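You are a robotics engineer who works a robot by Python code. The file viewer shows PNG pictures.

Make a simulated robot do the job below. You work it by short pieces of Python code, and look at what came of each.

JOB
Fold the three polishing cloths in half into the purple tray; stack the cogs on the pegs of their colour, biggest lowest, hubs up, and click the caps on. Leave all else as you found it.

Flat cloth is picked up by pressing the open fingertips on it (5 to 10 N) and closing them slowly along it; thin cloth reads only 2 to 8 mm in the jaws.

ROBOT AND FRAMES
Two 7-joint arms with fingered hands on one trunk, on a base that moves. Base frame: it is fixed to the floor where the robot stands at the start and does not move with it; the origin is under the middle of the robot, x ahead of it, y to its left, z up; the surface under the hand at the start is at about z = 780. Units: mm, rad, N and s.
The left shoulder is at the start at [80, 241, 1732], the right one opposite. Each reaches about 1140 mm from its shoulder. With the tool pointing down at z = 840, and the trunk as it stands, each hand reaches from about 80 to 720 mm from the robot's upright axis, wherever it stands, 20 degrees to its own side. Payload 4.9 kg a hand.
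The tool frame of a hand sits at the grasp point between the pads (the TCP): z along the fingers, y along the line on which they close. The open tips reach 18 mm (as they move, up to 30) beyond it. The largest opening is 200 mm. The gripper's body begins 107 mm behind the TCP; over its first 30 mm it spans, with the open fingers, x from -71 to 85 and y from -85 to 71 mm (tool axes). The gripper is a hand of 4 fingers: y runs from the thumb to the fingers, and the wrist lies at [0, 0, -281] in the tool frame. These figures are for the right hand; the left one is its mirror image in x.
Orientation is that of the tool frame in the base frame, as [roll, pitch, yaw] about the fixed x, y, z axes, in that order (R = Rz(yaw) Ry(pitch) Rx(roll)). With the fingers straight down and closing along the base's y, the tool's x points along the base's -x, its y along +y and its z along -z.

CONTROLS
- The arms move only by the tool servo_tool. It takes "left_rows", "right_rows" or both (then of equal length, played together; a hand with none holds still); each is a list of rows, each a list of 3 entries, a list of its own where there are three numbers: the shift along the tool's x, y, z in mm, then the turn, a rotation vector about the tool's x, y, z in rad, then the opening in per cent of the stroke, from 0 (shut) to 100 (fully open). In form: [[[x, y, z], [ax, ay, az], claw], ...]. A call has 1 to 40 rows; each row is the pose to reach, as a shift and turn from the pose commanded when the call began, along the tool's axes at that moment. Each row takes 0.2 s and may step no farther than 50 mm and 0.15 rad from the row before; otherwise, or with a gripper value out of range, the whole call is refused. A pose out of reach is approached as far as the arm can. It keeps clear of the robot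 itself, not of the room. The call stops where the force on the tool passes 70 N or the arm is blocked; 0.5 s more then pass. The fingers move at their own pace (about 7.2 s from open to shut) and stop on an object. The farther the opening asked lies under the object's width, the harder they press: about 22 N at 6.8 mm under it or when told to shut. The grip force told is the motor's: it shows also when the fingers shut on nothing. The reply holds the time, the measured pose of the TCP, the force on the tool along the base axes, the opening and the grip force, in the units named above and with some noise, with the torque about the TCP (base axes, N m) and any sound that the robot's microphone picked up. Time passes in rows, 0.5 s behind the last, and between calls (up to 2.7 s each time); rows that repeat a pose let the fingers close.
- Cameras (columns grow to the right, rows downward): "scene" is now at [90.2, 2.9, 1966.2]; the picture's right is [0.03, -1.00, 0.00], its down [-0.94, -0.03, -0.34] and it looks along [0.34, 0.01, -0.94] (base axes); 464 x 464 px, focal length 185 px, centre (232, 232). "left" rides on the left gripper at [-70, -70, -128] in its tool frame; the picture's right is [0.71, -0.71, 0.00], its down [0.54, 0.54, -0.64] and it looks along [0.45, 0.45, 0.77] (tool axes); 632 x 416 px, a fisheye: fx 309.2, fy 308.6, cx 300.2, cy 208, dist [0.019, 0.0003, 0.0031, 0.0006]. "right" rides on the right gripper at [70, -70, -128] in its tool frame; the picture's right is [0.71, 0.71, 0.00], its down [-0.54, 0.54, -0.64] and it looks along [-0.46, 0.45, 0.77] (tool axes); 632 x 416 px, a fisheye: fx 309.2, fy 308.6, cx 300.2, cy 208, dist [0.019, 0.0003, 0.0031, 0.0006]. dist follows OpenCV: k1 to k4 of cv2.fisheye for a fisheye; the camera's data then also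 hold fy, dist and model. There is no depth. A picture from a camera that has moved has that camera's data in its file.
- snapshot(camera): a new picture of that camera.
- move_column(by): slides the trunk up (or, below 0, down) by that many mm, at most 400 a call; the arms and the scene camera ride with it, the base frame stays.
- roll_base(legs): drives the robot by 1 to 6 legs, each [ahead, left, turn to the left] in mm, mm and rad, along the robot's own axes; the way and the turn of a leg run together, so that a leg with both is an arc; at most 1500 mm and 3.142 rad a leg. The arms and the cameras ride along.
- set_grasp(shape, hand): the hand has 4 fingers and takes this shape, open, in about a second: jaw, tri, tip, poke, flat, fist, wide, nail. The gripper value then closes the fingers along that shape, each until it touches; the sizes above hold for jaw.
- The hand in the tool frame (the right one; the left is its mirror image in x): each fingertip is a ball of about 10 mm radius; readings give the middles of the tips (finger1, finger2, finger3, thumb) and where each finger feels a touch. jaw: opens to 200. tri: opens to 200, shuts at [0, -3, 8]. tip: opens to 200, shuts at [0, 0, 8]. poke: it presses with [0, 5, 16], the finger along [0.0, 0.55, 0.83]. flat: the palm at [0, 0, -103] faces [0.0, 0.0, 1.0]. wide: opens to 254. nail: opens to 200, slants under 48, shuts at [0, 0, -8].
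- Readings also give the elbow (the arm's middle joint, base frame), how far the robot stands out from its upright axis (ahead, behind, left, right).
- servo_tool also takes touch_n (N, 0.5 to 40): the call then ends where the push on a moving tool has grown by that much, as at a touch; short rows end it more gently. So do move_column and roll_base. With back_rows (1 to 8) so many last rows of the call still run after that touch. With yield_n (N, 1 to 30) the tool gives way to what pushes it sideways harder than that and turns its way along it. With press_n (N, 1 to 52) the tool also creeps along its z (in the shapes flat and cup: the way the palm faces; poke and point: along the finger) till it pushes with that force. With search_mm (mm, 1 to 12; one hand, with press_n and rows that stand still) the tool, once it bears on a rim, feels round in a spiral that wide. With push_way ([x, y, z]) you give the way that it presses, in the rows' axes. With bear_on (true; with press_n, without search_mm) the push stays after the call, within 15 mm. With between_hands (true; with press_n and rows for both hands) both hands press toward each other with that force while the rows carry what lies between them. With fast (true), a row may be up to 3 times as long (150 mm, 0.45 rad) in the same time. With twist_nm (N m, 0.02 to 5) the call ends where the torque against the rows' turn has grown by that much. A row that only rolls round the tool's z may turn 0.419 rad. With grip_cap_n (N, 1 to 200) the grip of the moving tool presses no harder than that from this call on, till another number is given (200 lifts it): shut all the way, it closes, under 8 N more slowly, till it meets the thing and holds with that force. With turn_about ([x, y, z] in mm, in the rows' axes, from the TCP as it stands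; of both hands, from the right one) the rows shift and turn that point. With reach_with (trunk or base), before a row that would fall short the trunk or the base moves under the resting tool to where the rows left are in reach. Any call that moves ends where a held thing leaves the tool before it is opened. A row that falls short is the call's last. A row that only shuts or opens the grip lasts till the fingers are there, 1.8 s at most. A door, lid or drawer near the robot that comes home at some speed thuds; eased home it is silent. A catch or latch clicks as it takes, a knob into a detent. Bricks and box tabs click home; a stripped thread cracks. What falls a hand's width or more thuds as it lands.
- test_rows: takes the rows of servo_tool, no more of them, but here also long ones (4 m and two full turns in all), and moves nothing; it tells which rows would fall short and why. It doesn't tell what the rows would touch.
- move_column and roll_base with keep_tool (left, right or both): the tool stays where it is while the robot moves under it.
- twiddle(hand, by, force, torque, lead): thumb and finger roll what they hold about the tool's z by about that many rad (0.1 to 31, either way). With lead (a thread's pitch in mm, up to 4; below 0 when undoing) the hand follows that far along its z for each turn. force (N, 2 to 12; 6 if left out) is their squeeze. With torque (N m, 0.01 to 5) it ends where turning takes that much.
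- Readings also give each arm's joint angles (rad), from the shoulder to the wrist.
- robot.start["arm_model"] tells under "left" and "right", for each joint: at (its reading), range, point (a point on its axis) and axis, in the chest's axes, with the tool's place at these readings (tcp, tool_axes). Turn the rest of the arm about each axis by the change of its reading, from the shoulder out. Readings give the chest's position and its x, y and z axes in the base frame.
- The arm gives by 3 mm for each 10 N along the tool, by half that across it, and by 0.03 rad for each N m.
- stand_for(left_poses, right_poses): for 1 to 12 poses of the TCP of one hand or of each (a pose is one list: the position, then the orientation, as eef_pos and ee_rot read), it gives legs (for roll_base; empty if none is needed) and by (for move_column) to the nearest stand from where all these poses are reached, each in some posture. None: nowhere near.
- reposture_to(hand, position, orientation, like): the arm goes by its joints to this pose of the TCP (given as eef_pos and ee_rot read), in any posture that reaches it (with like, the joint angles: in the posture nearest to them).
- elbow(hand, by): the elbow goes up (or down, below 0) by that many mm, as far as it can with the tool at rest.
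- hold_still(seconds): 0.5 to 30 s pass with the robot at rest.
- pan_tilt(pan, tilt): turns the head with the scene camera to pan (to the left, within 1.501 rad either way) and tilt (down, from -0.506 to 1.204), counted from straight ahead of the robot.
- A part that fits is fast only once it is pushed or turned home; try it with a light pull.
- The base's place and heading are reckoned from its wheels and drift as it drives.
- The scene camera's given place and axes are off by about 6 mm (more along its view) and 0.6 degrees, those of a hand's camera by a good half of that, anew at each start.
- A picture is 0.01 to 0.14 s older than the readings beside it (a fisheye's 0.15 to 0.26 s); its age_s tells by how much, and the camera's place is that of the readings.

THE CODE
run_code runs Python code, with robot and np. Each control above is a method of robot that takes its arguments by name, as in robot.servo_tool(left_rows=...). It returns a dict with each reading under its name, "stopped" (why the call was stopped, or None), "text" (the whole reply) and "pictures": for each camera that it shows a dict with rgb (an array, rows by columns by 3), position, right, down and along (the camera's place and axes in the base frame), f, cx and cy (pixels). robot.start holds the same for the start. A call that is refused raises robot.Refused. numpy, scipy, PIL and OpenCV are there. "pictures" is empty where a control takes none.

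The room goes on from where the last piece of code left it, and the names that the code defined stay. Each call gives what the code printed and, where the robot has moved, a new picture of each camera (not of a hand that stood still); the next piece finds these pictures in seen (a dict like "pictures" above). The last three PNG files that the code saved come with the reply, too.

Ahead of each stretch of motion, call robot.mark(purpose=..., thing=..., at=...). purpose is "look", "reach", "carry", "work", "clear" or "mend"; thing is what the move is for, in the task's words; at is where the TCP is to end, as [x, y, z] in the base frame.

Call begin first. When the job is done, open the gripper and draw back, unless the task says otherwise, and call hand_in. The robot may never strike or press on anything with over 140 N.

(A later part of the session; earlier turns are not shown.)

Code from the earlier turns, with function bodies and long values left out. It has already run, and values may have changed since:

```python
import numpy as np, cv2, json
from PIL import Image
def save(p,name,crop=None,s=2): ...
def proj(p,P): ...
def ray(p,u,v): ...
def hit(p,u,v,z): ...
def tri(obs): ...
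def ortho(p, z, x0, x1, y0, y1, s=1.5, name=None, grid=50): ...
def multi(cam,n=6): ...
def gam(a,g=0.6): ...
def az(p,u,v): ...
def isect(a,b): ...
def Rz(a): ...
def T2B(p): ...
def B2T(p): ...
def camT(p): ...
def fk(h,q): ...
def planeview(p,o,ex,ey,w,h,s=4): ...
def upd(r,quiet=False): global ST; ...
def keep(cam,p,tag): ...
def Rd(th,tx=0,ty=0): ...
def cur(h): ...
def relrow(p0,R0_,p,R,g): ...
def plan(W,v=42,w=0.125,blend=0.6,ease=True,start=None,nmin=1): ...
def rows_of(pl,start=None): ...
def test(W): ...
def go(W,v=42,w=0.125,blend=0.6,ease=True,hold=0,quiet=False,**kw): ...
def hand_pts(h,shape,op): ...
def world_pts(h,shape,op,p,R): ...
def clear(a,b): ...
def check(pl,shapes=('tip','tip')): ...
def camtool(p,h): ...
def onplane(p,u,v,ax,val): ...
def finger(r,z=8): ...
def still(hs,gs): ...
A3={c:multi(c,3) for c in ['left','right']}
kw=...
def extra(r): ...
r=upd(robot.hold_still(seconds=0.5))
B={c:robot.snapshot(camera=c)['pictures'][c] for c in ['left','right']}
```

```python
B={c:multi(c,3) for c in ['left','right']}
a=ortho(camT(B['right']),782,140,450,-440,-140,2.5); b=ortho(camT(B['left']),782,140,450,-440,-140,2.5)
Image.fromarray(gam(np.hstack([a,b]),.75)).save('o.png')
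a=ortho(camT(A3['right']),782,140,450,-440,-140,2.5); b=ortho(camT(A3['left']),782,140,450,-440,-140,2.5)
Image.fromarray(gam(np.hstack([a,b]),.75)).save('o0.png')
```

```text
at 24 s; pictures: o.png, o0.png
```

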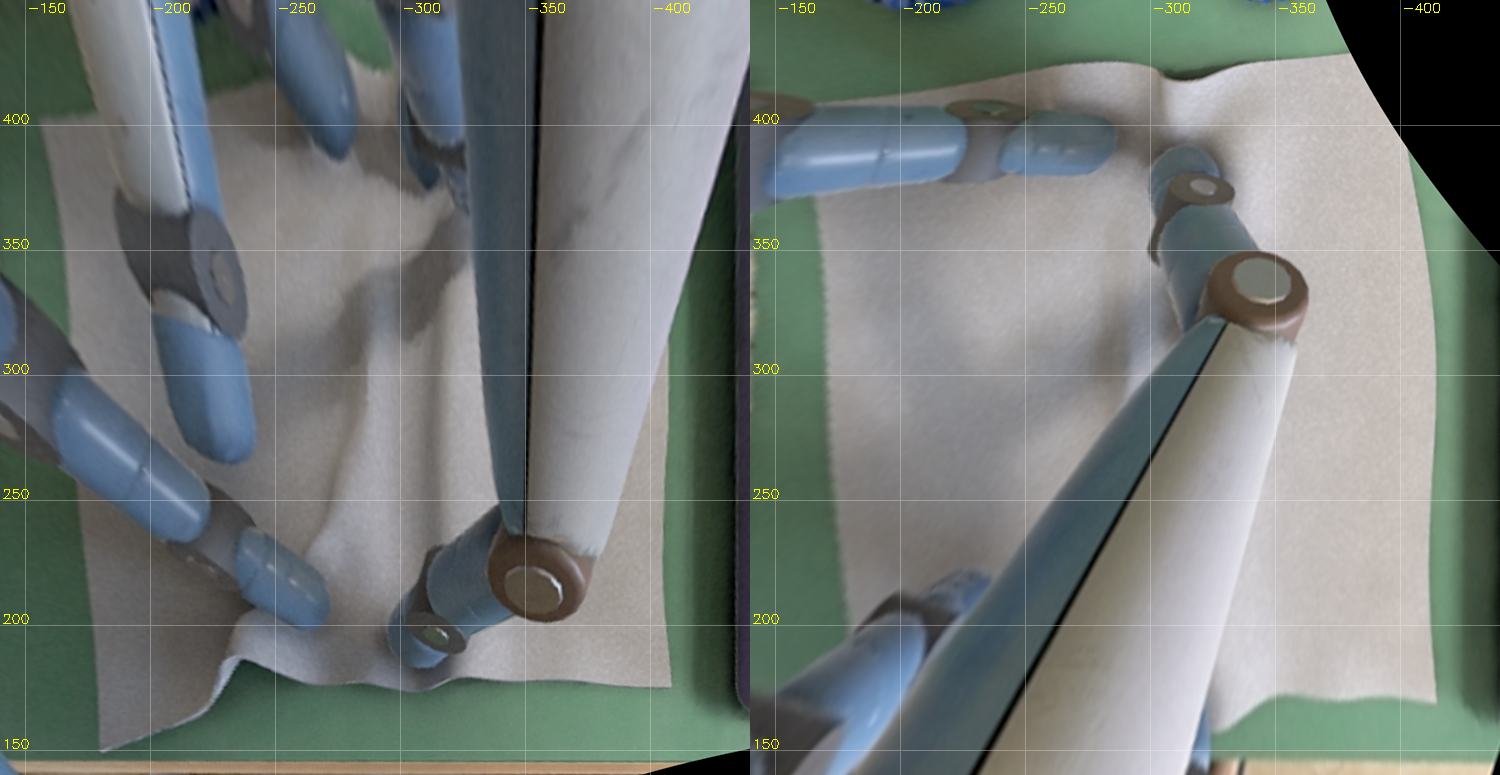

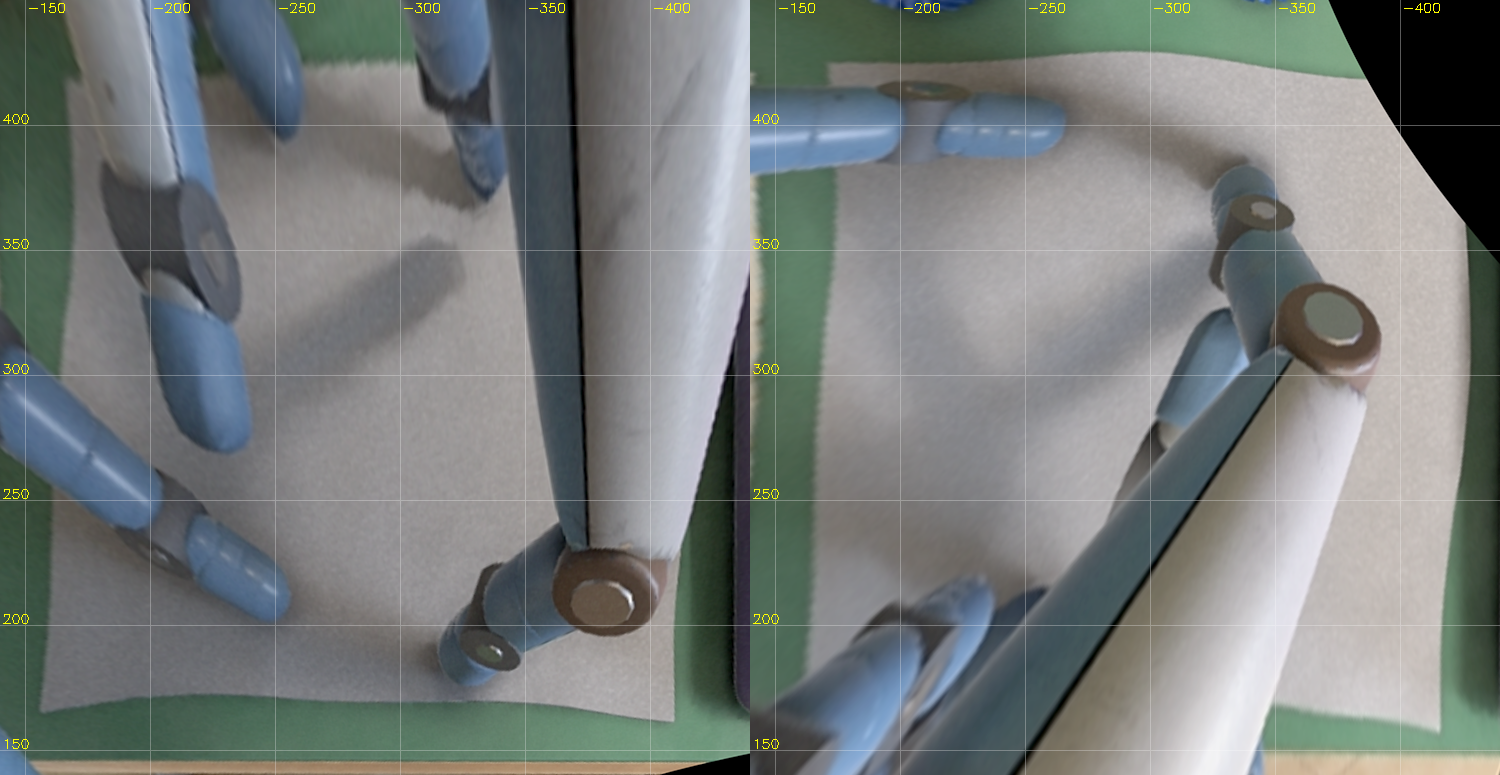

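```python
r=upd(robot.servo_tool(**still(('left','right'),[12,12,12,12][:0]+[0]*6),press_n=7)); print(r['left_fingertips'],r['right_fingertips']); extra(r)
B={c:robot.snapshot(camera=c)['pictures'][c] for c in ['left','right']}
B={c:robot.snapshot(camera=c)['pictures'][c] for c in ['left','right']}
save(gam(B['right']['rgb'],.7),'r.png',(160,60,440,320),4)
save(gam(B['left']['rgb'],.8),'l.png',(180,60,460,320),4)
```

```text
t=27.2 stopped=None
 left T[ 387.6 -295.2  797.9] F[-0.7 -0.7  6.9] open 0.3 grip 22.5
 right T[ 200.  -287.3  796.8] F[-0.8 -1.1  7.3] open 9.9 grip 21.9
[[-116.0, 0.3, 5.8], [0.2, 11.2, 5.4], [116.1, 0.2, 5.3], [-0.8, -0.9, 5.3]] [[115.6, 0.3, 5.5], [-0.1, 9.9, 5.6], [-115.6, -0.3, 6.4], [0.0, -8.4, 4.4]]
[]
at 27 s; pictures: scene, right, left, r.png, l.png
```

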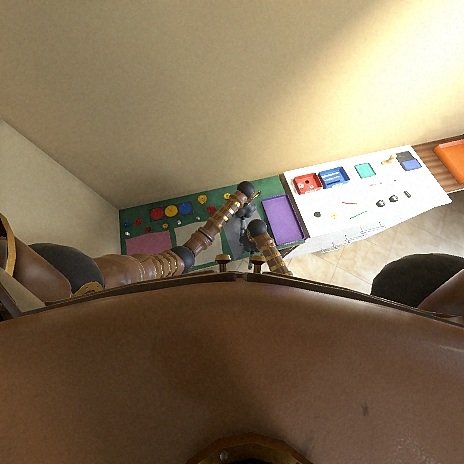

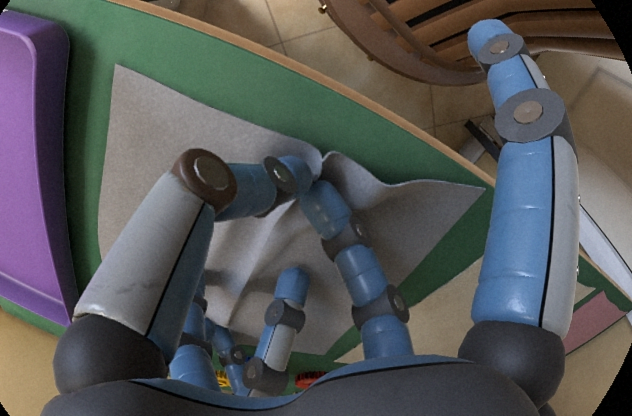

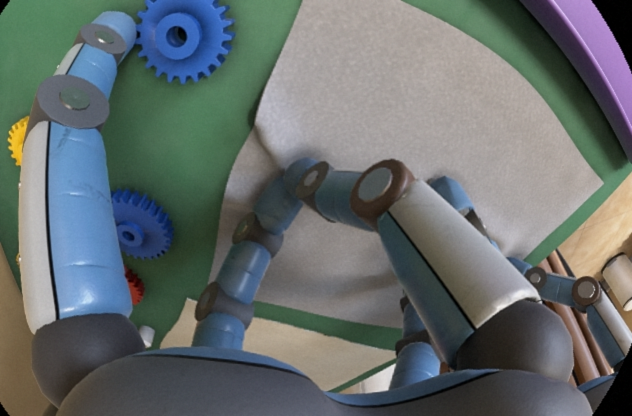

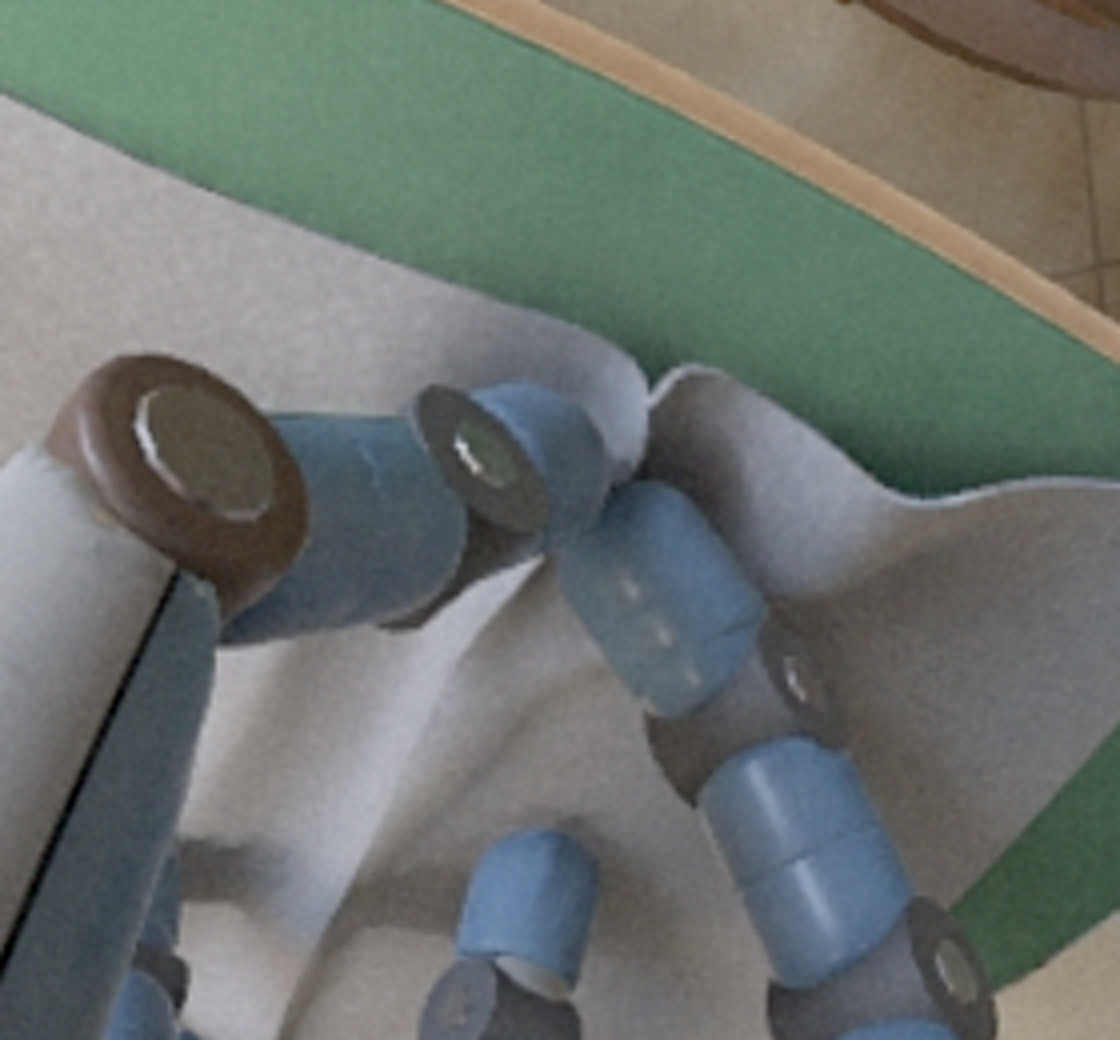

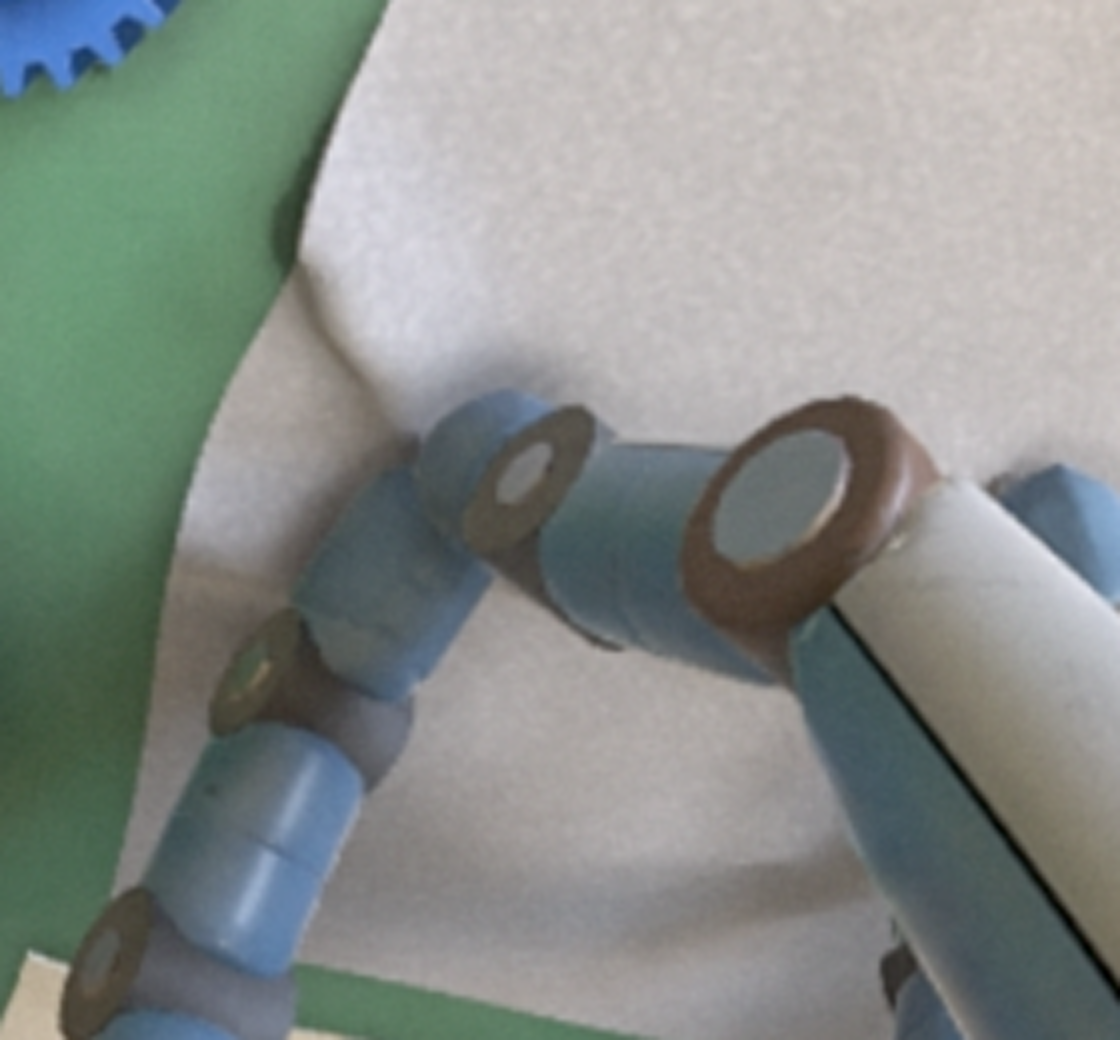

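```python
B={c:multi(c,3) for c in ['left','right']}
a=ortho(camT(B['right']),782,140,520,-440,-140,2.5); b=ortho(camT(B['left']),782,140,520,-440,-140,2.5)
Image.fromarray(gam(np.hstack([a,b]),.75)).save('o.png')
```

```text
at 27 s; pictures: o.png
```

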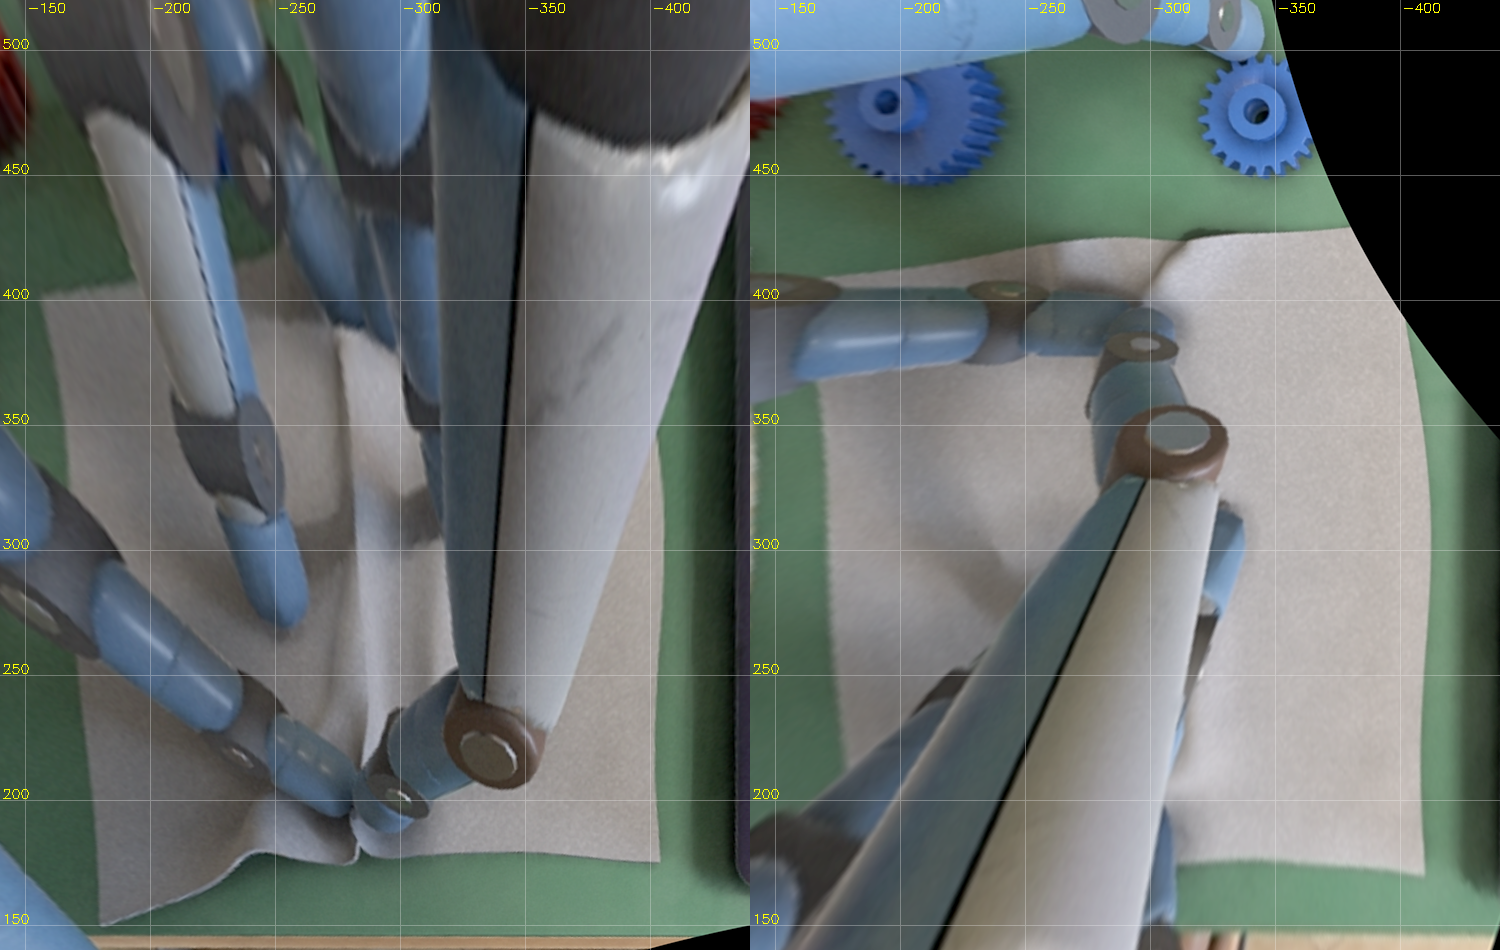

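```python
for th in(-8,-10,-12):
    print(th,[round(clear(world_pts('left','tip',op,[384,-285,800],Rd(th)),world_pts('right','tip',10,*cur('right')))) for op in(80,40,0)])
robot.mark(purpose='mend',thing='grey polishing cloth: pinch anew with the left hand',at=T2B([384,-285,800]).tolist())
p,R=cur('left')
pl={'left':[(p+[0,0,6],R,0),(p+[0,0,12],R,40)]}
for t in np.linspace(0,1,13)[1:]:
    pl['left'].append((p+[0,0,12]+(np.array([384,-285,p[2]])-p)*t+[0,0,-4*t],Rd(-18.3+7.3*t),40))
r=upd(robot.servo_tool(**rows_of(pl)))
r=upd(robot.servo_tool(**still(('left',),[40]*9),press_n=6)); print(r['left_fingertips']); extra(r)
```

```text
-8 [10, 10, 10]
-10 [10, 10, 10]
-12 [10, 10, 10]
t=30.3 stopped=None
 left T[ 383.6 -284.6  802.5] F[0.2 0.2 0.9] open 79.9 grip 0.0
 right T[ 200.  -287.3  796.8] F[-0.9 -1.3  6.7] open 9.9 grip 22.2
t=32.6 stopped=None
 left T[ 383.9 -285.3  800.1] F[-0.5  2.5  6.7] open 79.6 grip 0.0
 right T[ 200.  -287.3  796.8] F[-0.9 -1.2  7.1] open 9.9 grip 22.1
[[-145.7, -0.5, -12.8], [-0.4, 50.1, 7.9], [146.6, -0.4, -14.0], [0.4, -49.3, 7.9]]
[]
at 33 s; pictures: scene, left
```

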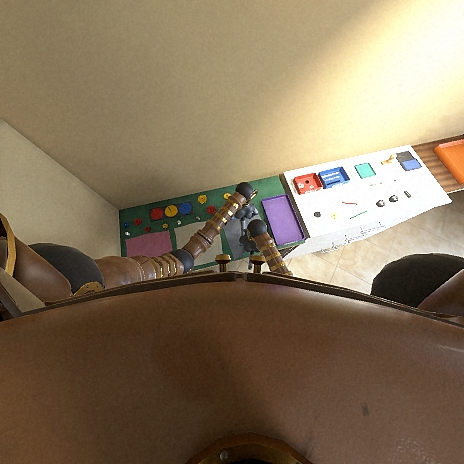

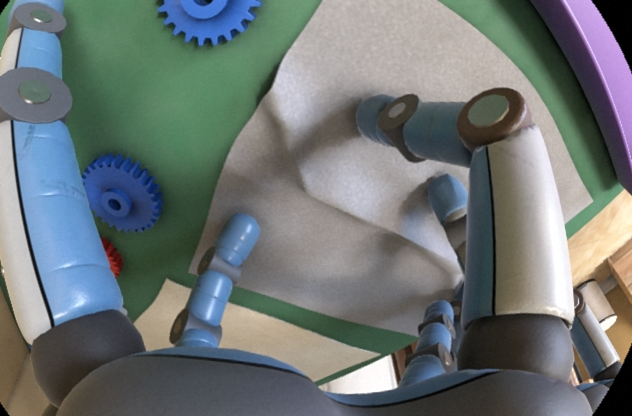

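```python
r=upd(robot.servo_tool(**still(('left',),[0]*8),press_n=6,grip_cap_n=12)); print(r['left_fingertips']); extra(r)
B={c:robot.snapshot(camera=c)['pictures'][c] for c in ['left','right']}
B={c:robot.snapshot(camera=c)['pictures'][c] for c in ['left','right']}
save(gam(B['right']['rgb'],.7),'r.png',(60,20,520,400),3)
save(gam(B['left']['rgb'],.8),'l.png',(160,0,632,380),3)
```

```text
t=34.5 stopped=stopped in row 3 (left hand): the held thing left the tool; the commanded pose is now the measured one
 left T[ 384.  -285.2  799. ] F[-0.4  0.9  4.3] open 41.5 grip 0.0
 right T[ 199.8 -287.5  797.4] F[ 0.1  0.5 -1.1] open 9.5 grip 22.2
[[-145.0, -0.1, -12.2], [-0.6, 32.0, 7.6], [144.7, -0.5, -12.2], [0.3, -25.9, 7.0]]
[]
at 35 s; pictures: scene, left, r.png, l.png
```

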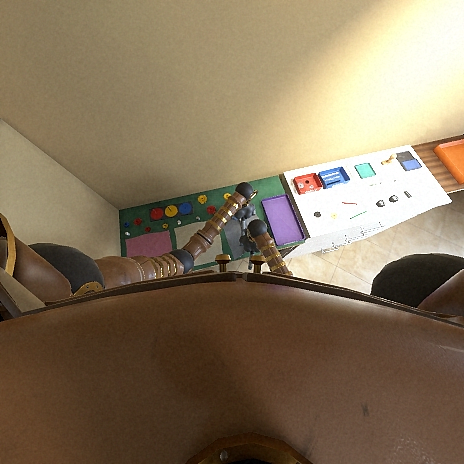

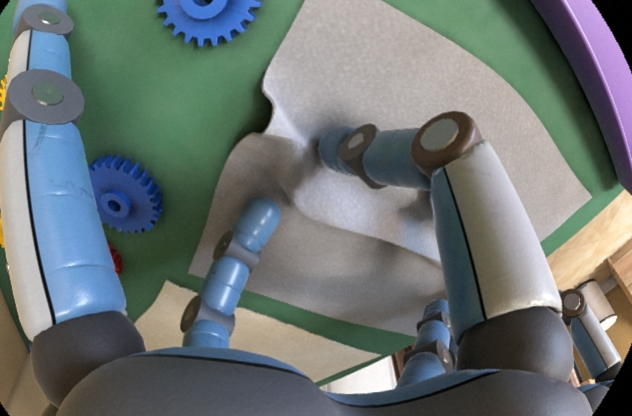

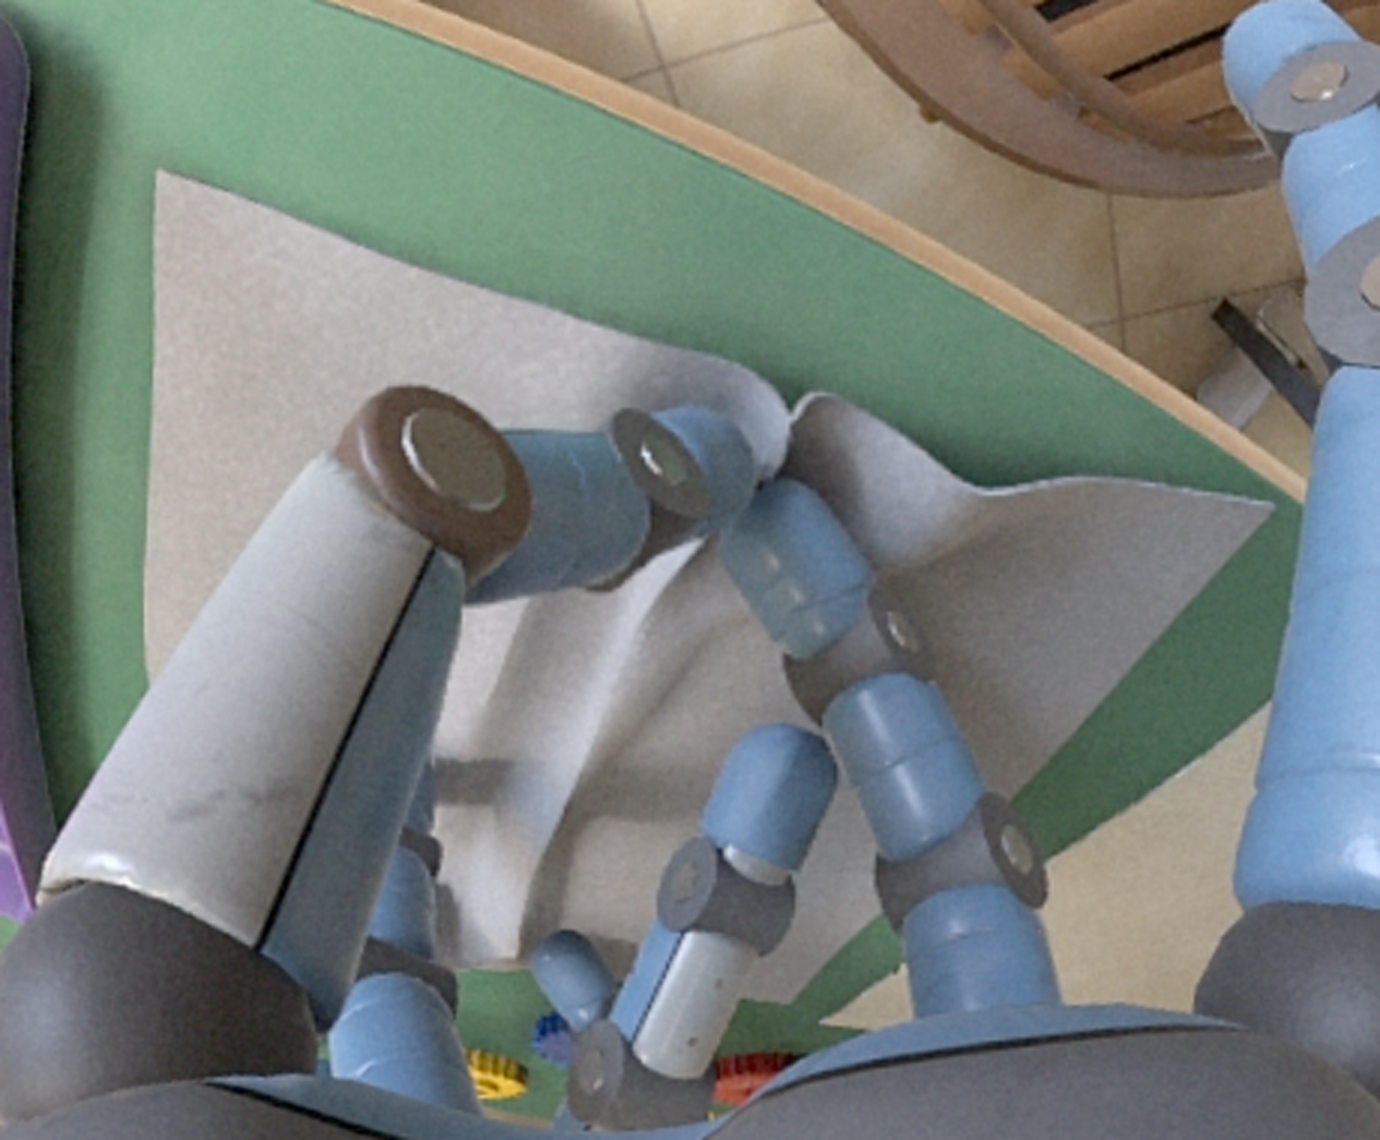

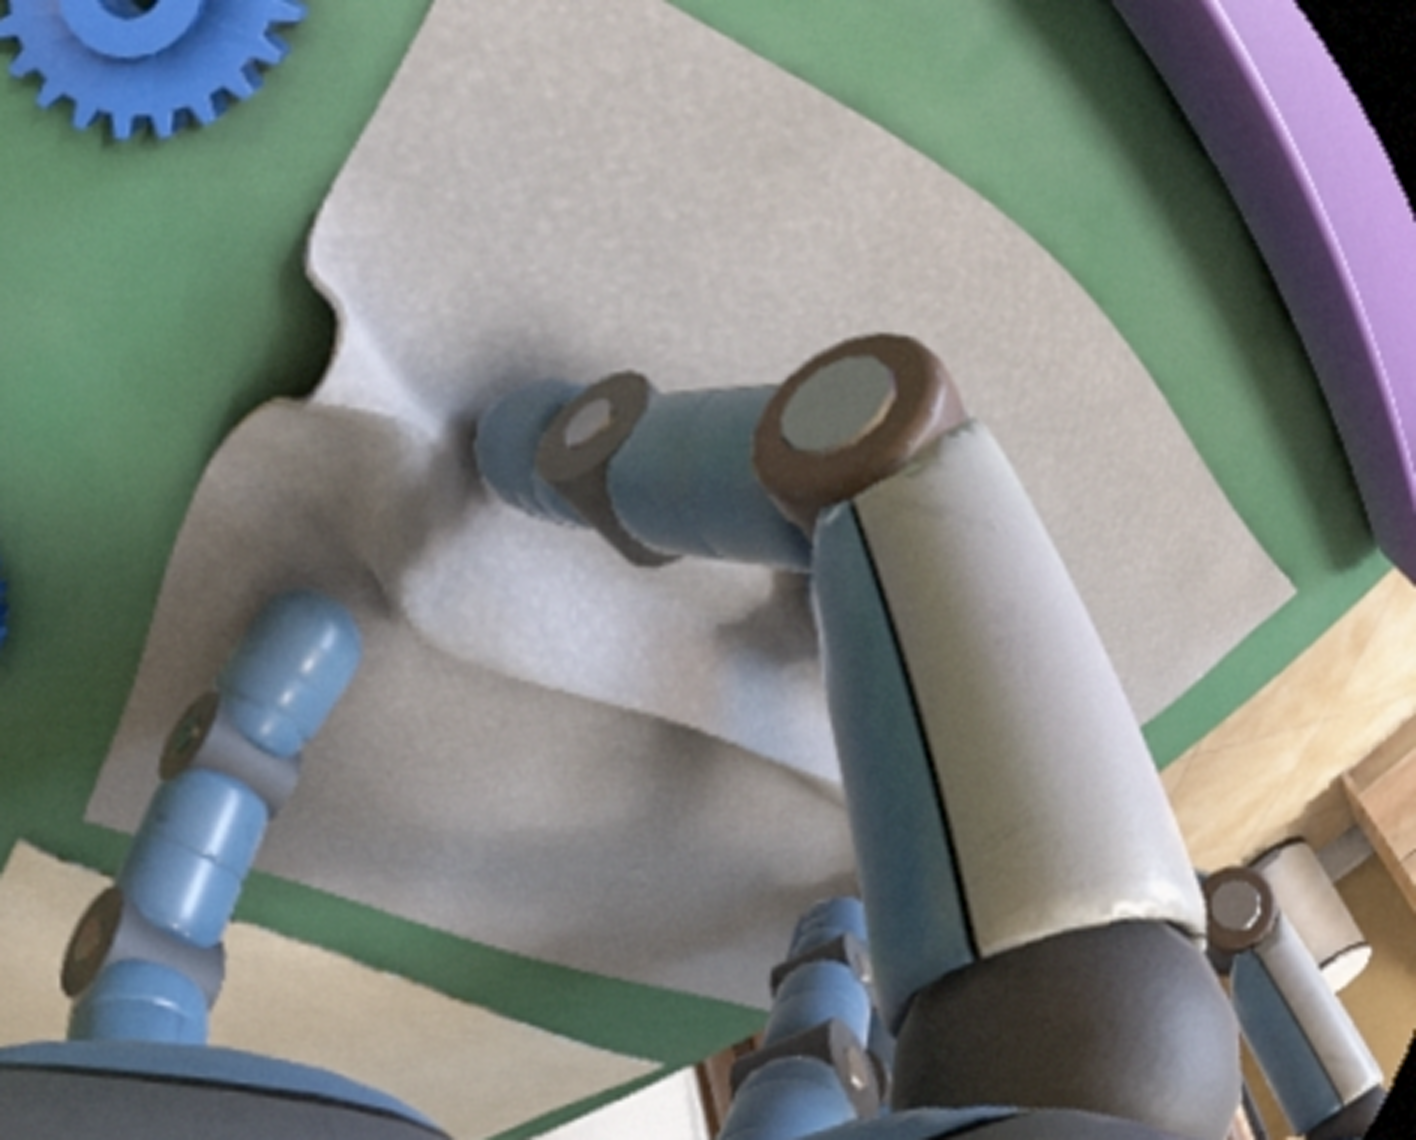

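```python
def pinch(hs,press=6,cap=12,tries=5):
    for i in range(tries):
        r=upd(robot.servo_tool(**still(hs,[0]*4),press_n=press,grip_cap_n=cap))
        if not r['stopped']: break
    for h in hs: print(h,r[h+'_fingertips'])
    extra(r); return r
def shot(gl=.8,gr=.7,cams=('right','left'),s=2.4):
    global B
    B={c:robot.snapshot(camera=c)['pictures'][c] for c in cams}
    B={c:robot.snapshot(camera=c)['pictures'][c] for c in cams}
    for c in cams: save(gam(B[c]['rgb'],gl if c=='left' else gr),c[0]+'.png',None,s)
r=pinch(('left',))
shot()
```

```text
t=36.0 stopped=None
 left T[ 384.2 -285.6  797.5] F[0.7 0.5 1.5] open 16.3 grip 11.9
 right T[ 200.  -287.3  797.2] F[-0.3  0.3 -0.8] open 9.5 grip 21.7
left [[-141.2, 0.4, -8.9], [0.6, 7.2, 2.8], [139.3, 0.2, -7.3], [-0.1, -12.1, 4.4]]
[]
at 36 s; pictures: scene, left, r.png, l.png
```

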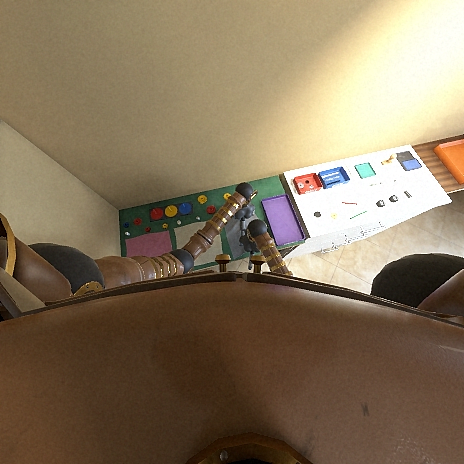

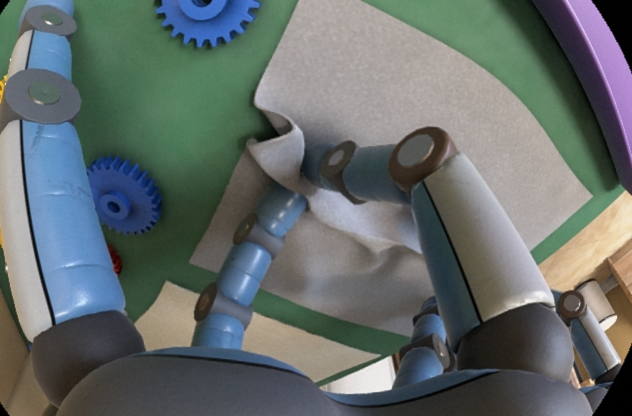

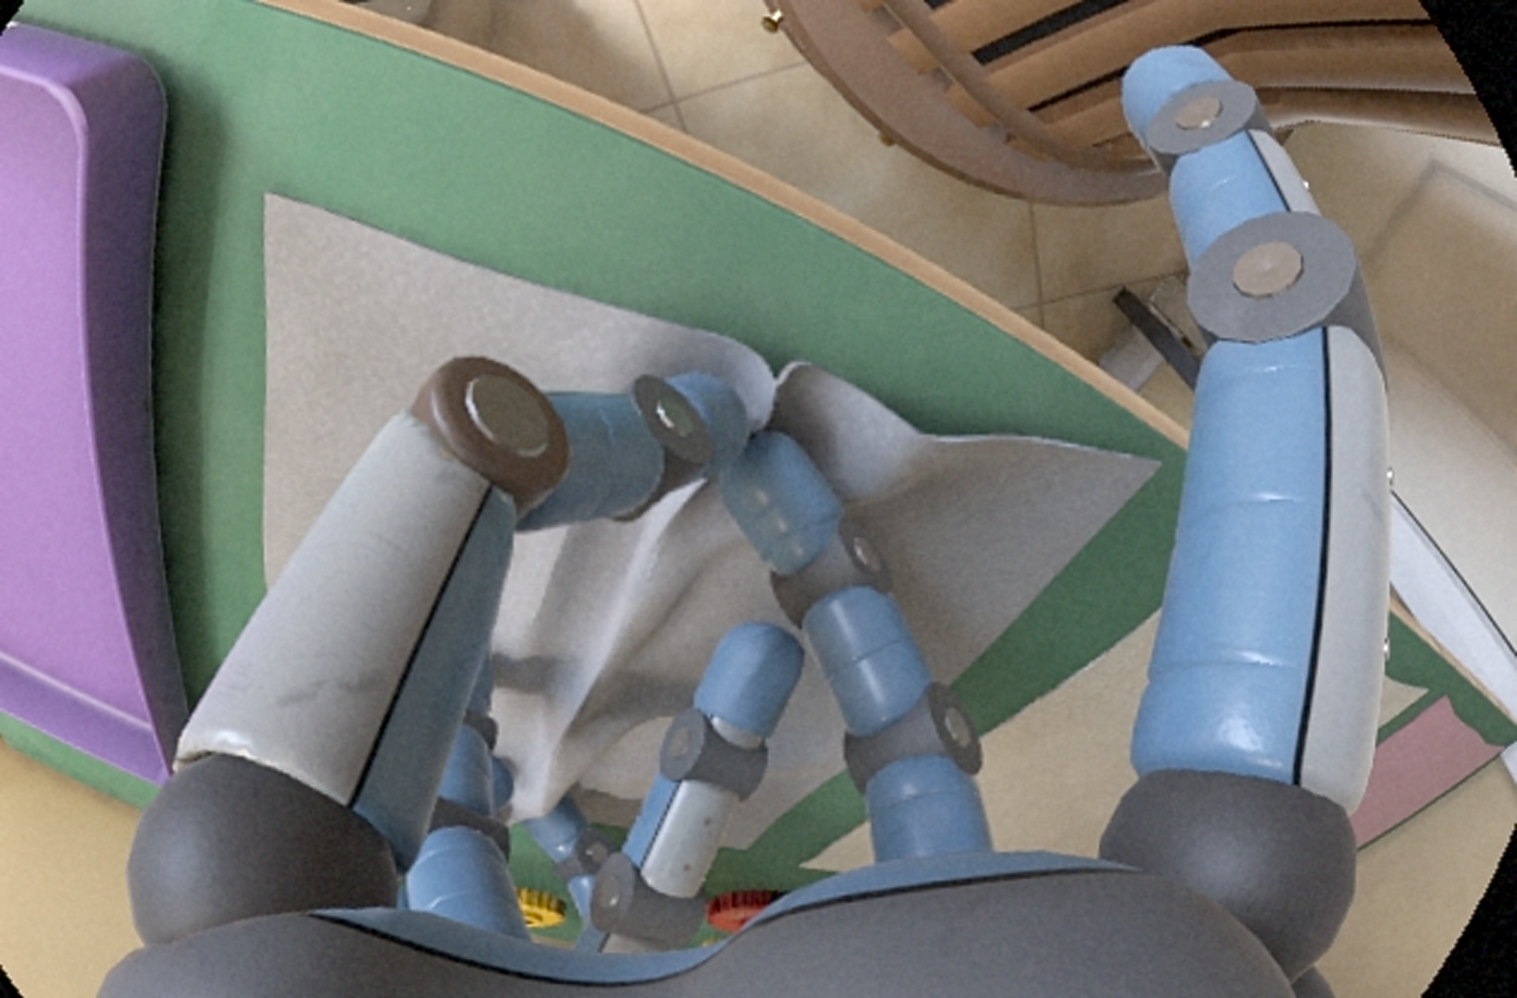

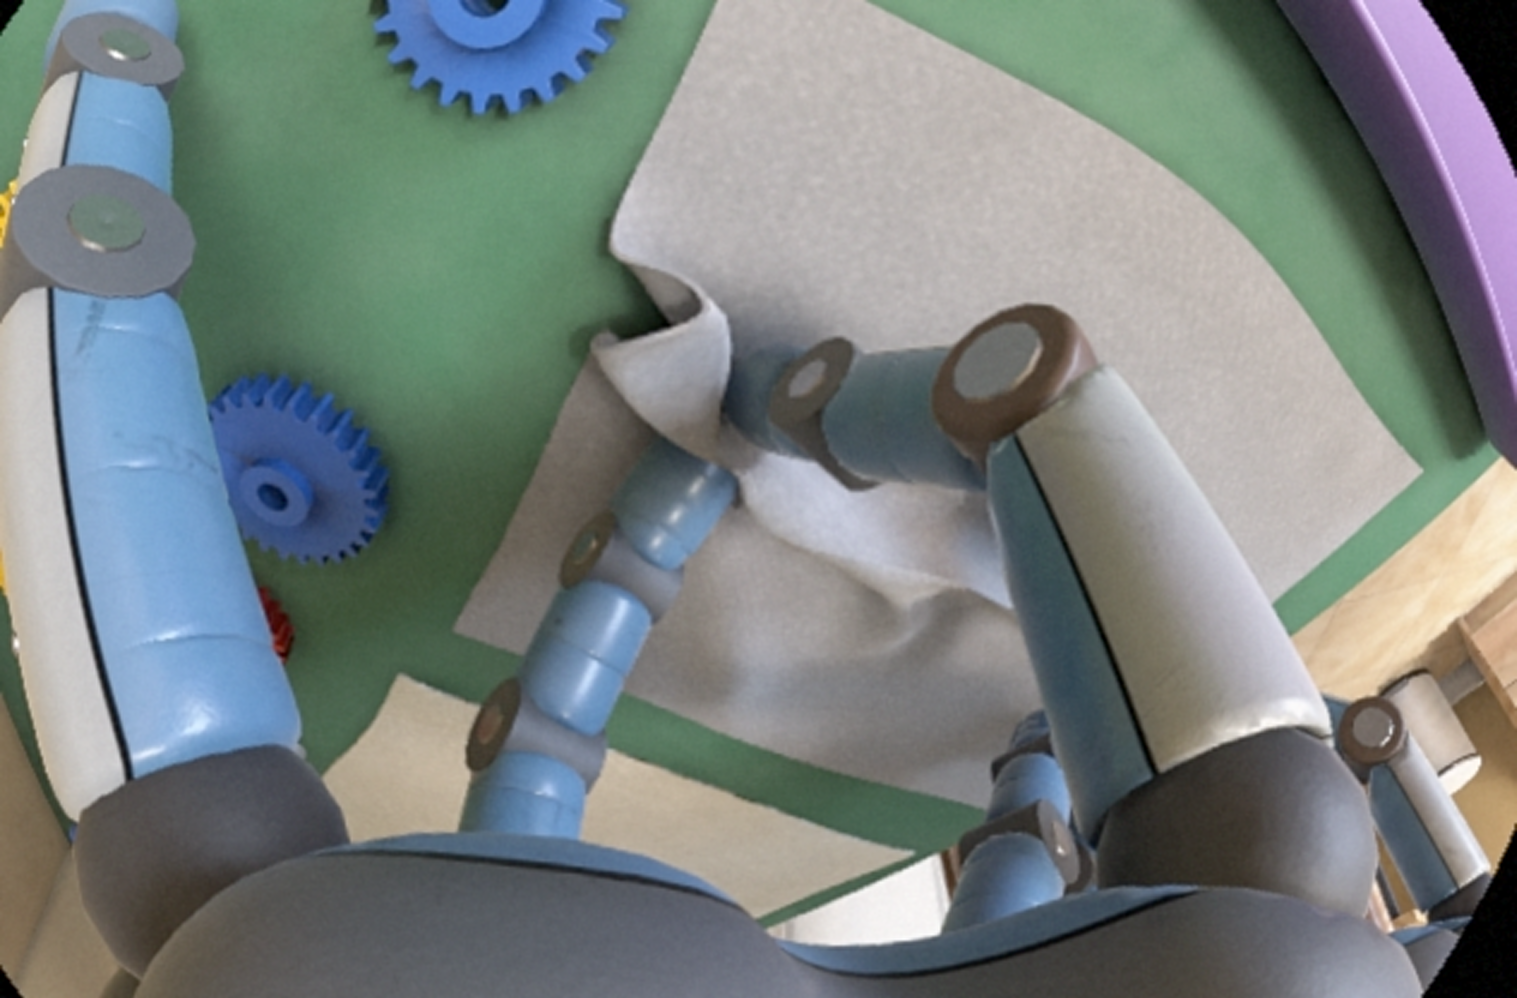

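```python
robot.mark(purpose='work',thing='grey polishing cloth: lift by the middle so it folds in half',at=T2B([384,-286,860]).tolist())
pl={}
for h in('left','right'):
    p,R=cur(h); pl[h]=[(p+[0,0,z],R,0) for z in(0,2,6,12,20,30,41,52,60)]
r=upd(robot.servo_tool(**rows_of(pl))); print(r['left_fingertips'],r['right_fingertips']); extra(r)
shot()
```

```text
t=38.6 stopped=None
 left T[ 383.6 -285.3  858.3] F[-0.4  1.  -0.2] open 12.9 grip 12.2
 right T[ 199.6 -287.   856.8] F[ 0.3 -0.2 -2.4] open 9.5 grip 21.7
[[-115.4, 0.5, 6.6], [0.6, 7.2, 2.8], [116.4, -0.1, 5.9], [-0.1, -12.1, 4.4]] [[115.6, 0.3, 5.5], [-0.1, 9.9, 5.6], [-115.6, -0.3, 6.4], [-0.4, -9.1, 5.4]]
[]
at 39 s; pictures: scene, right, left, r.png, l.png
```

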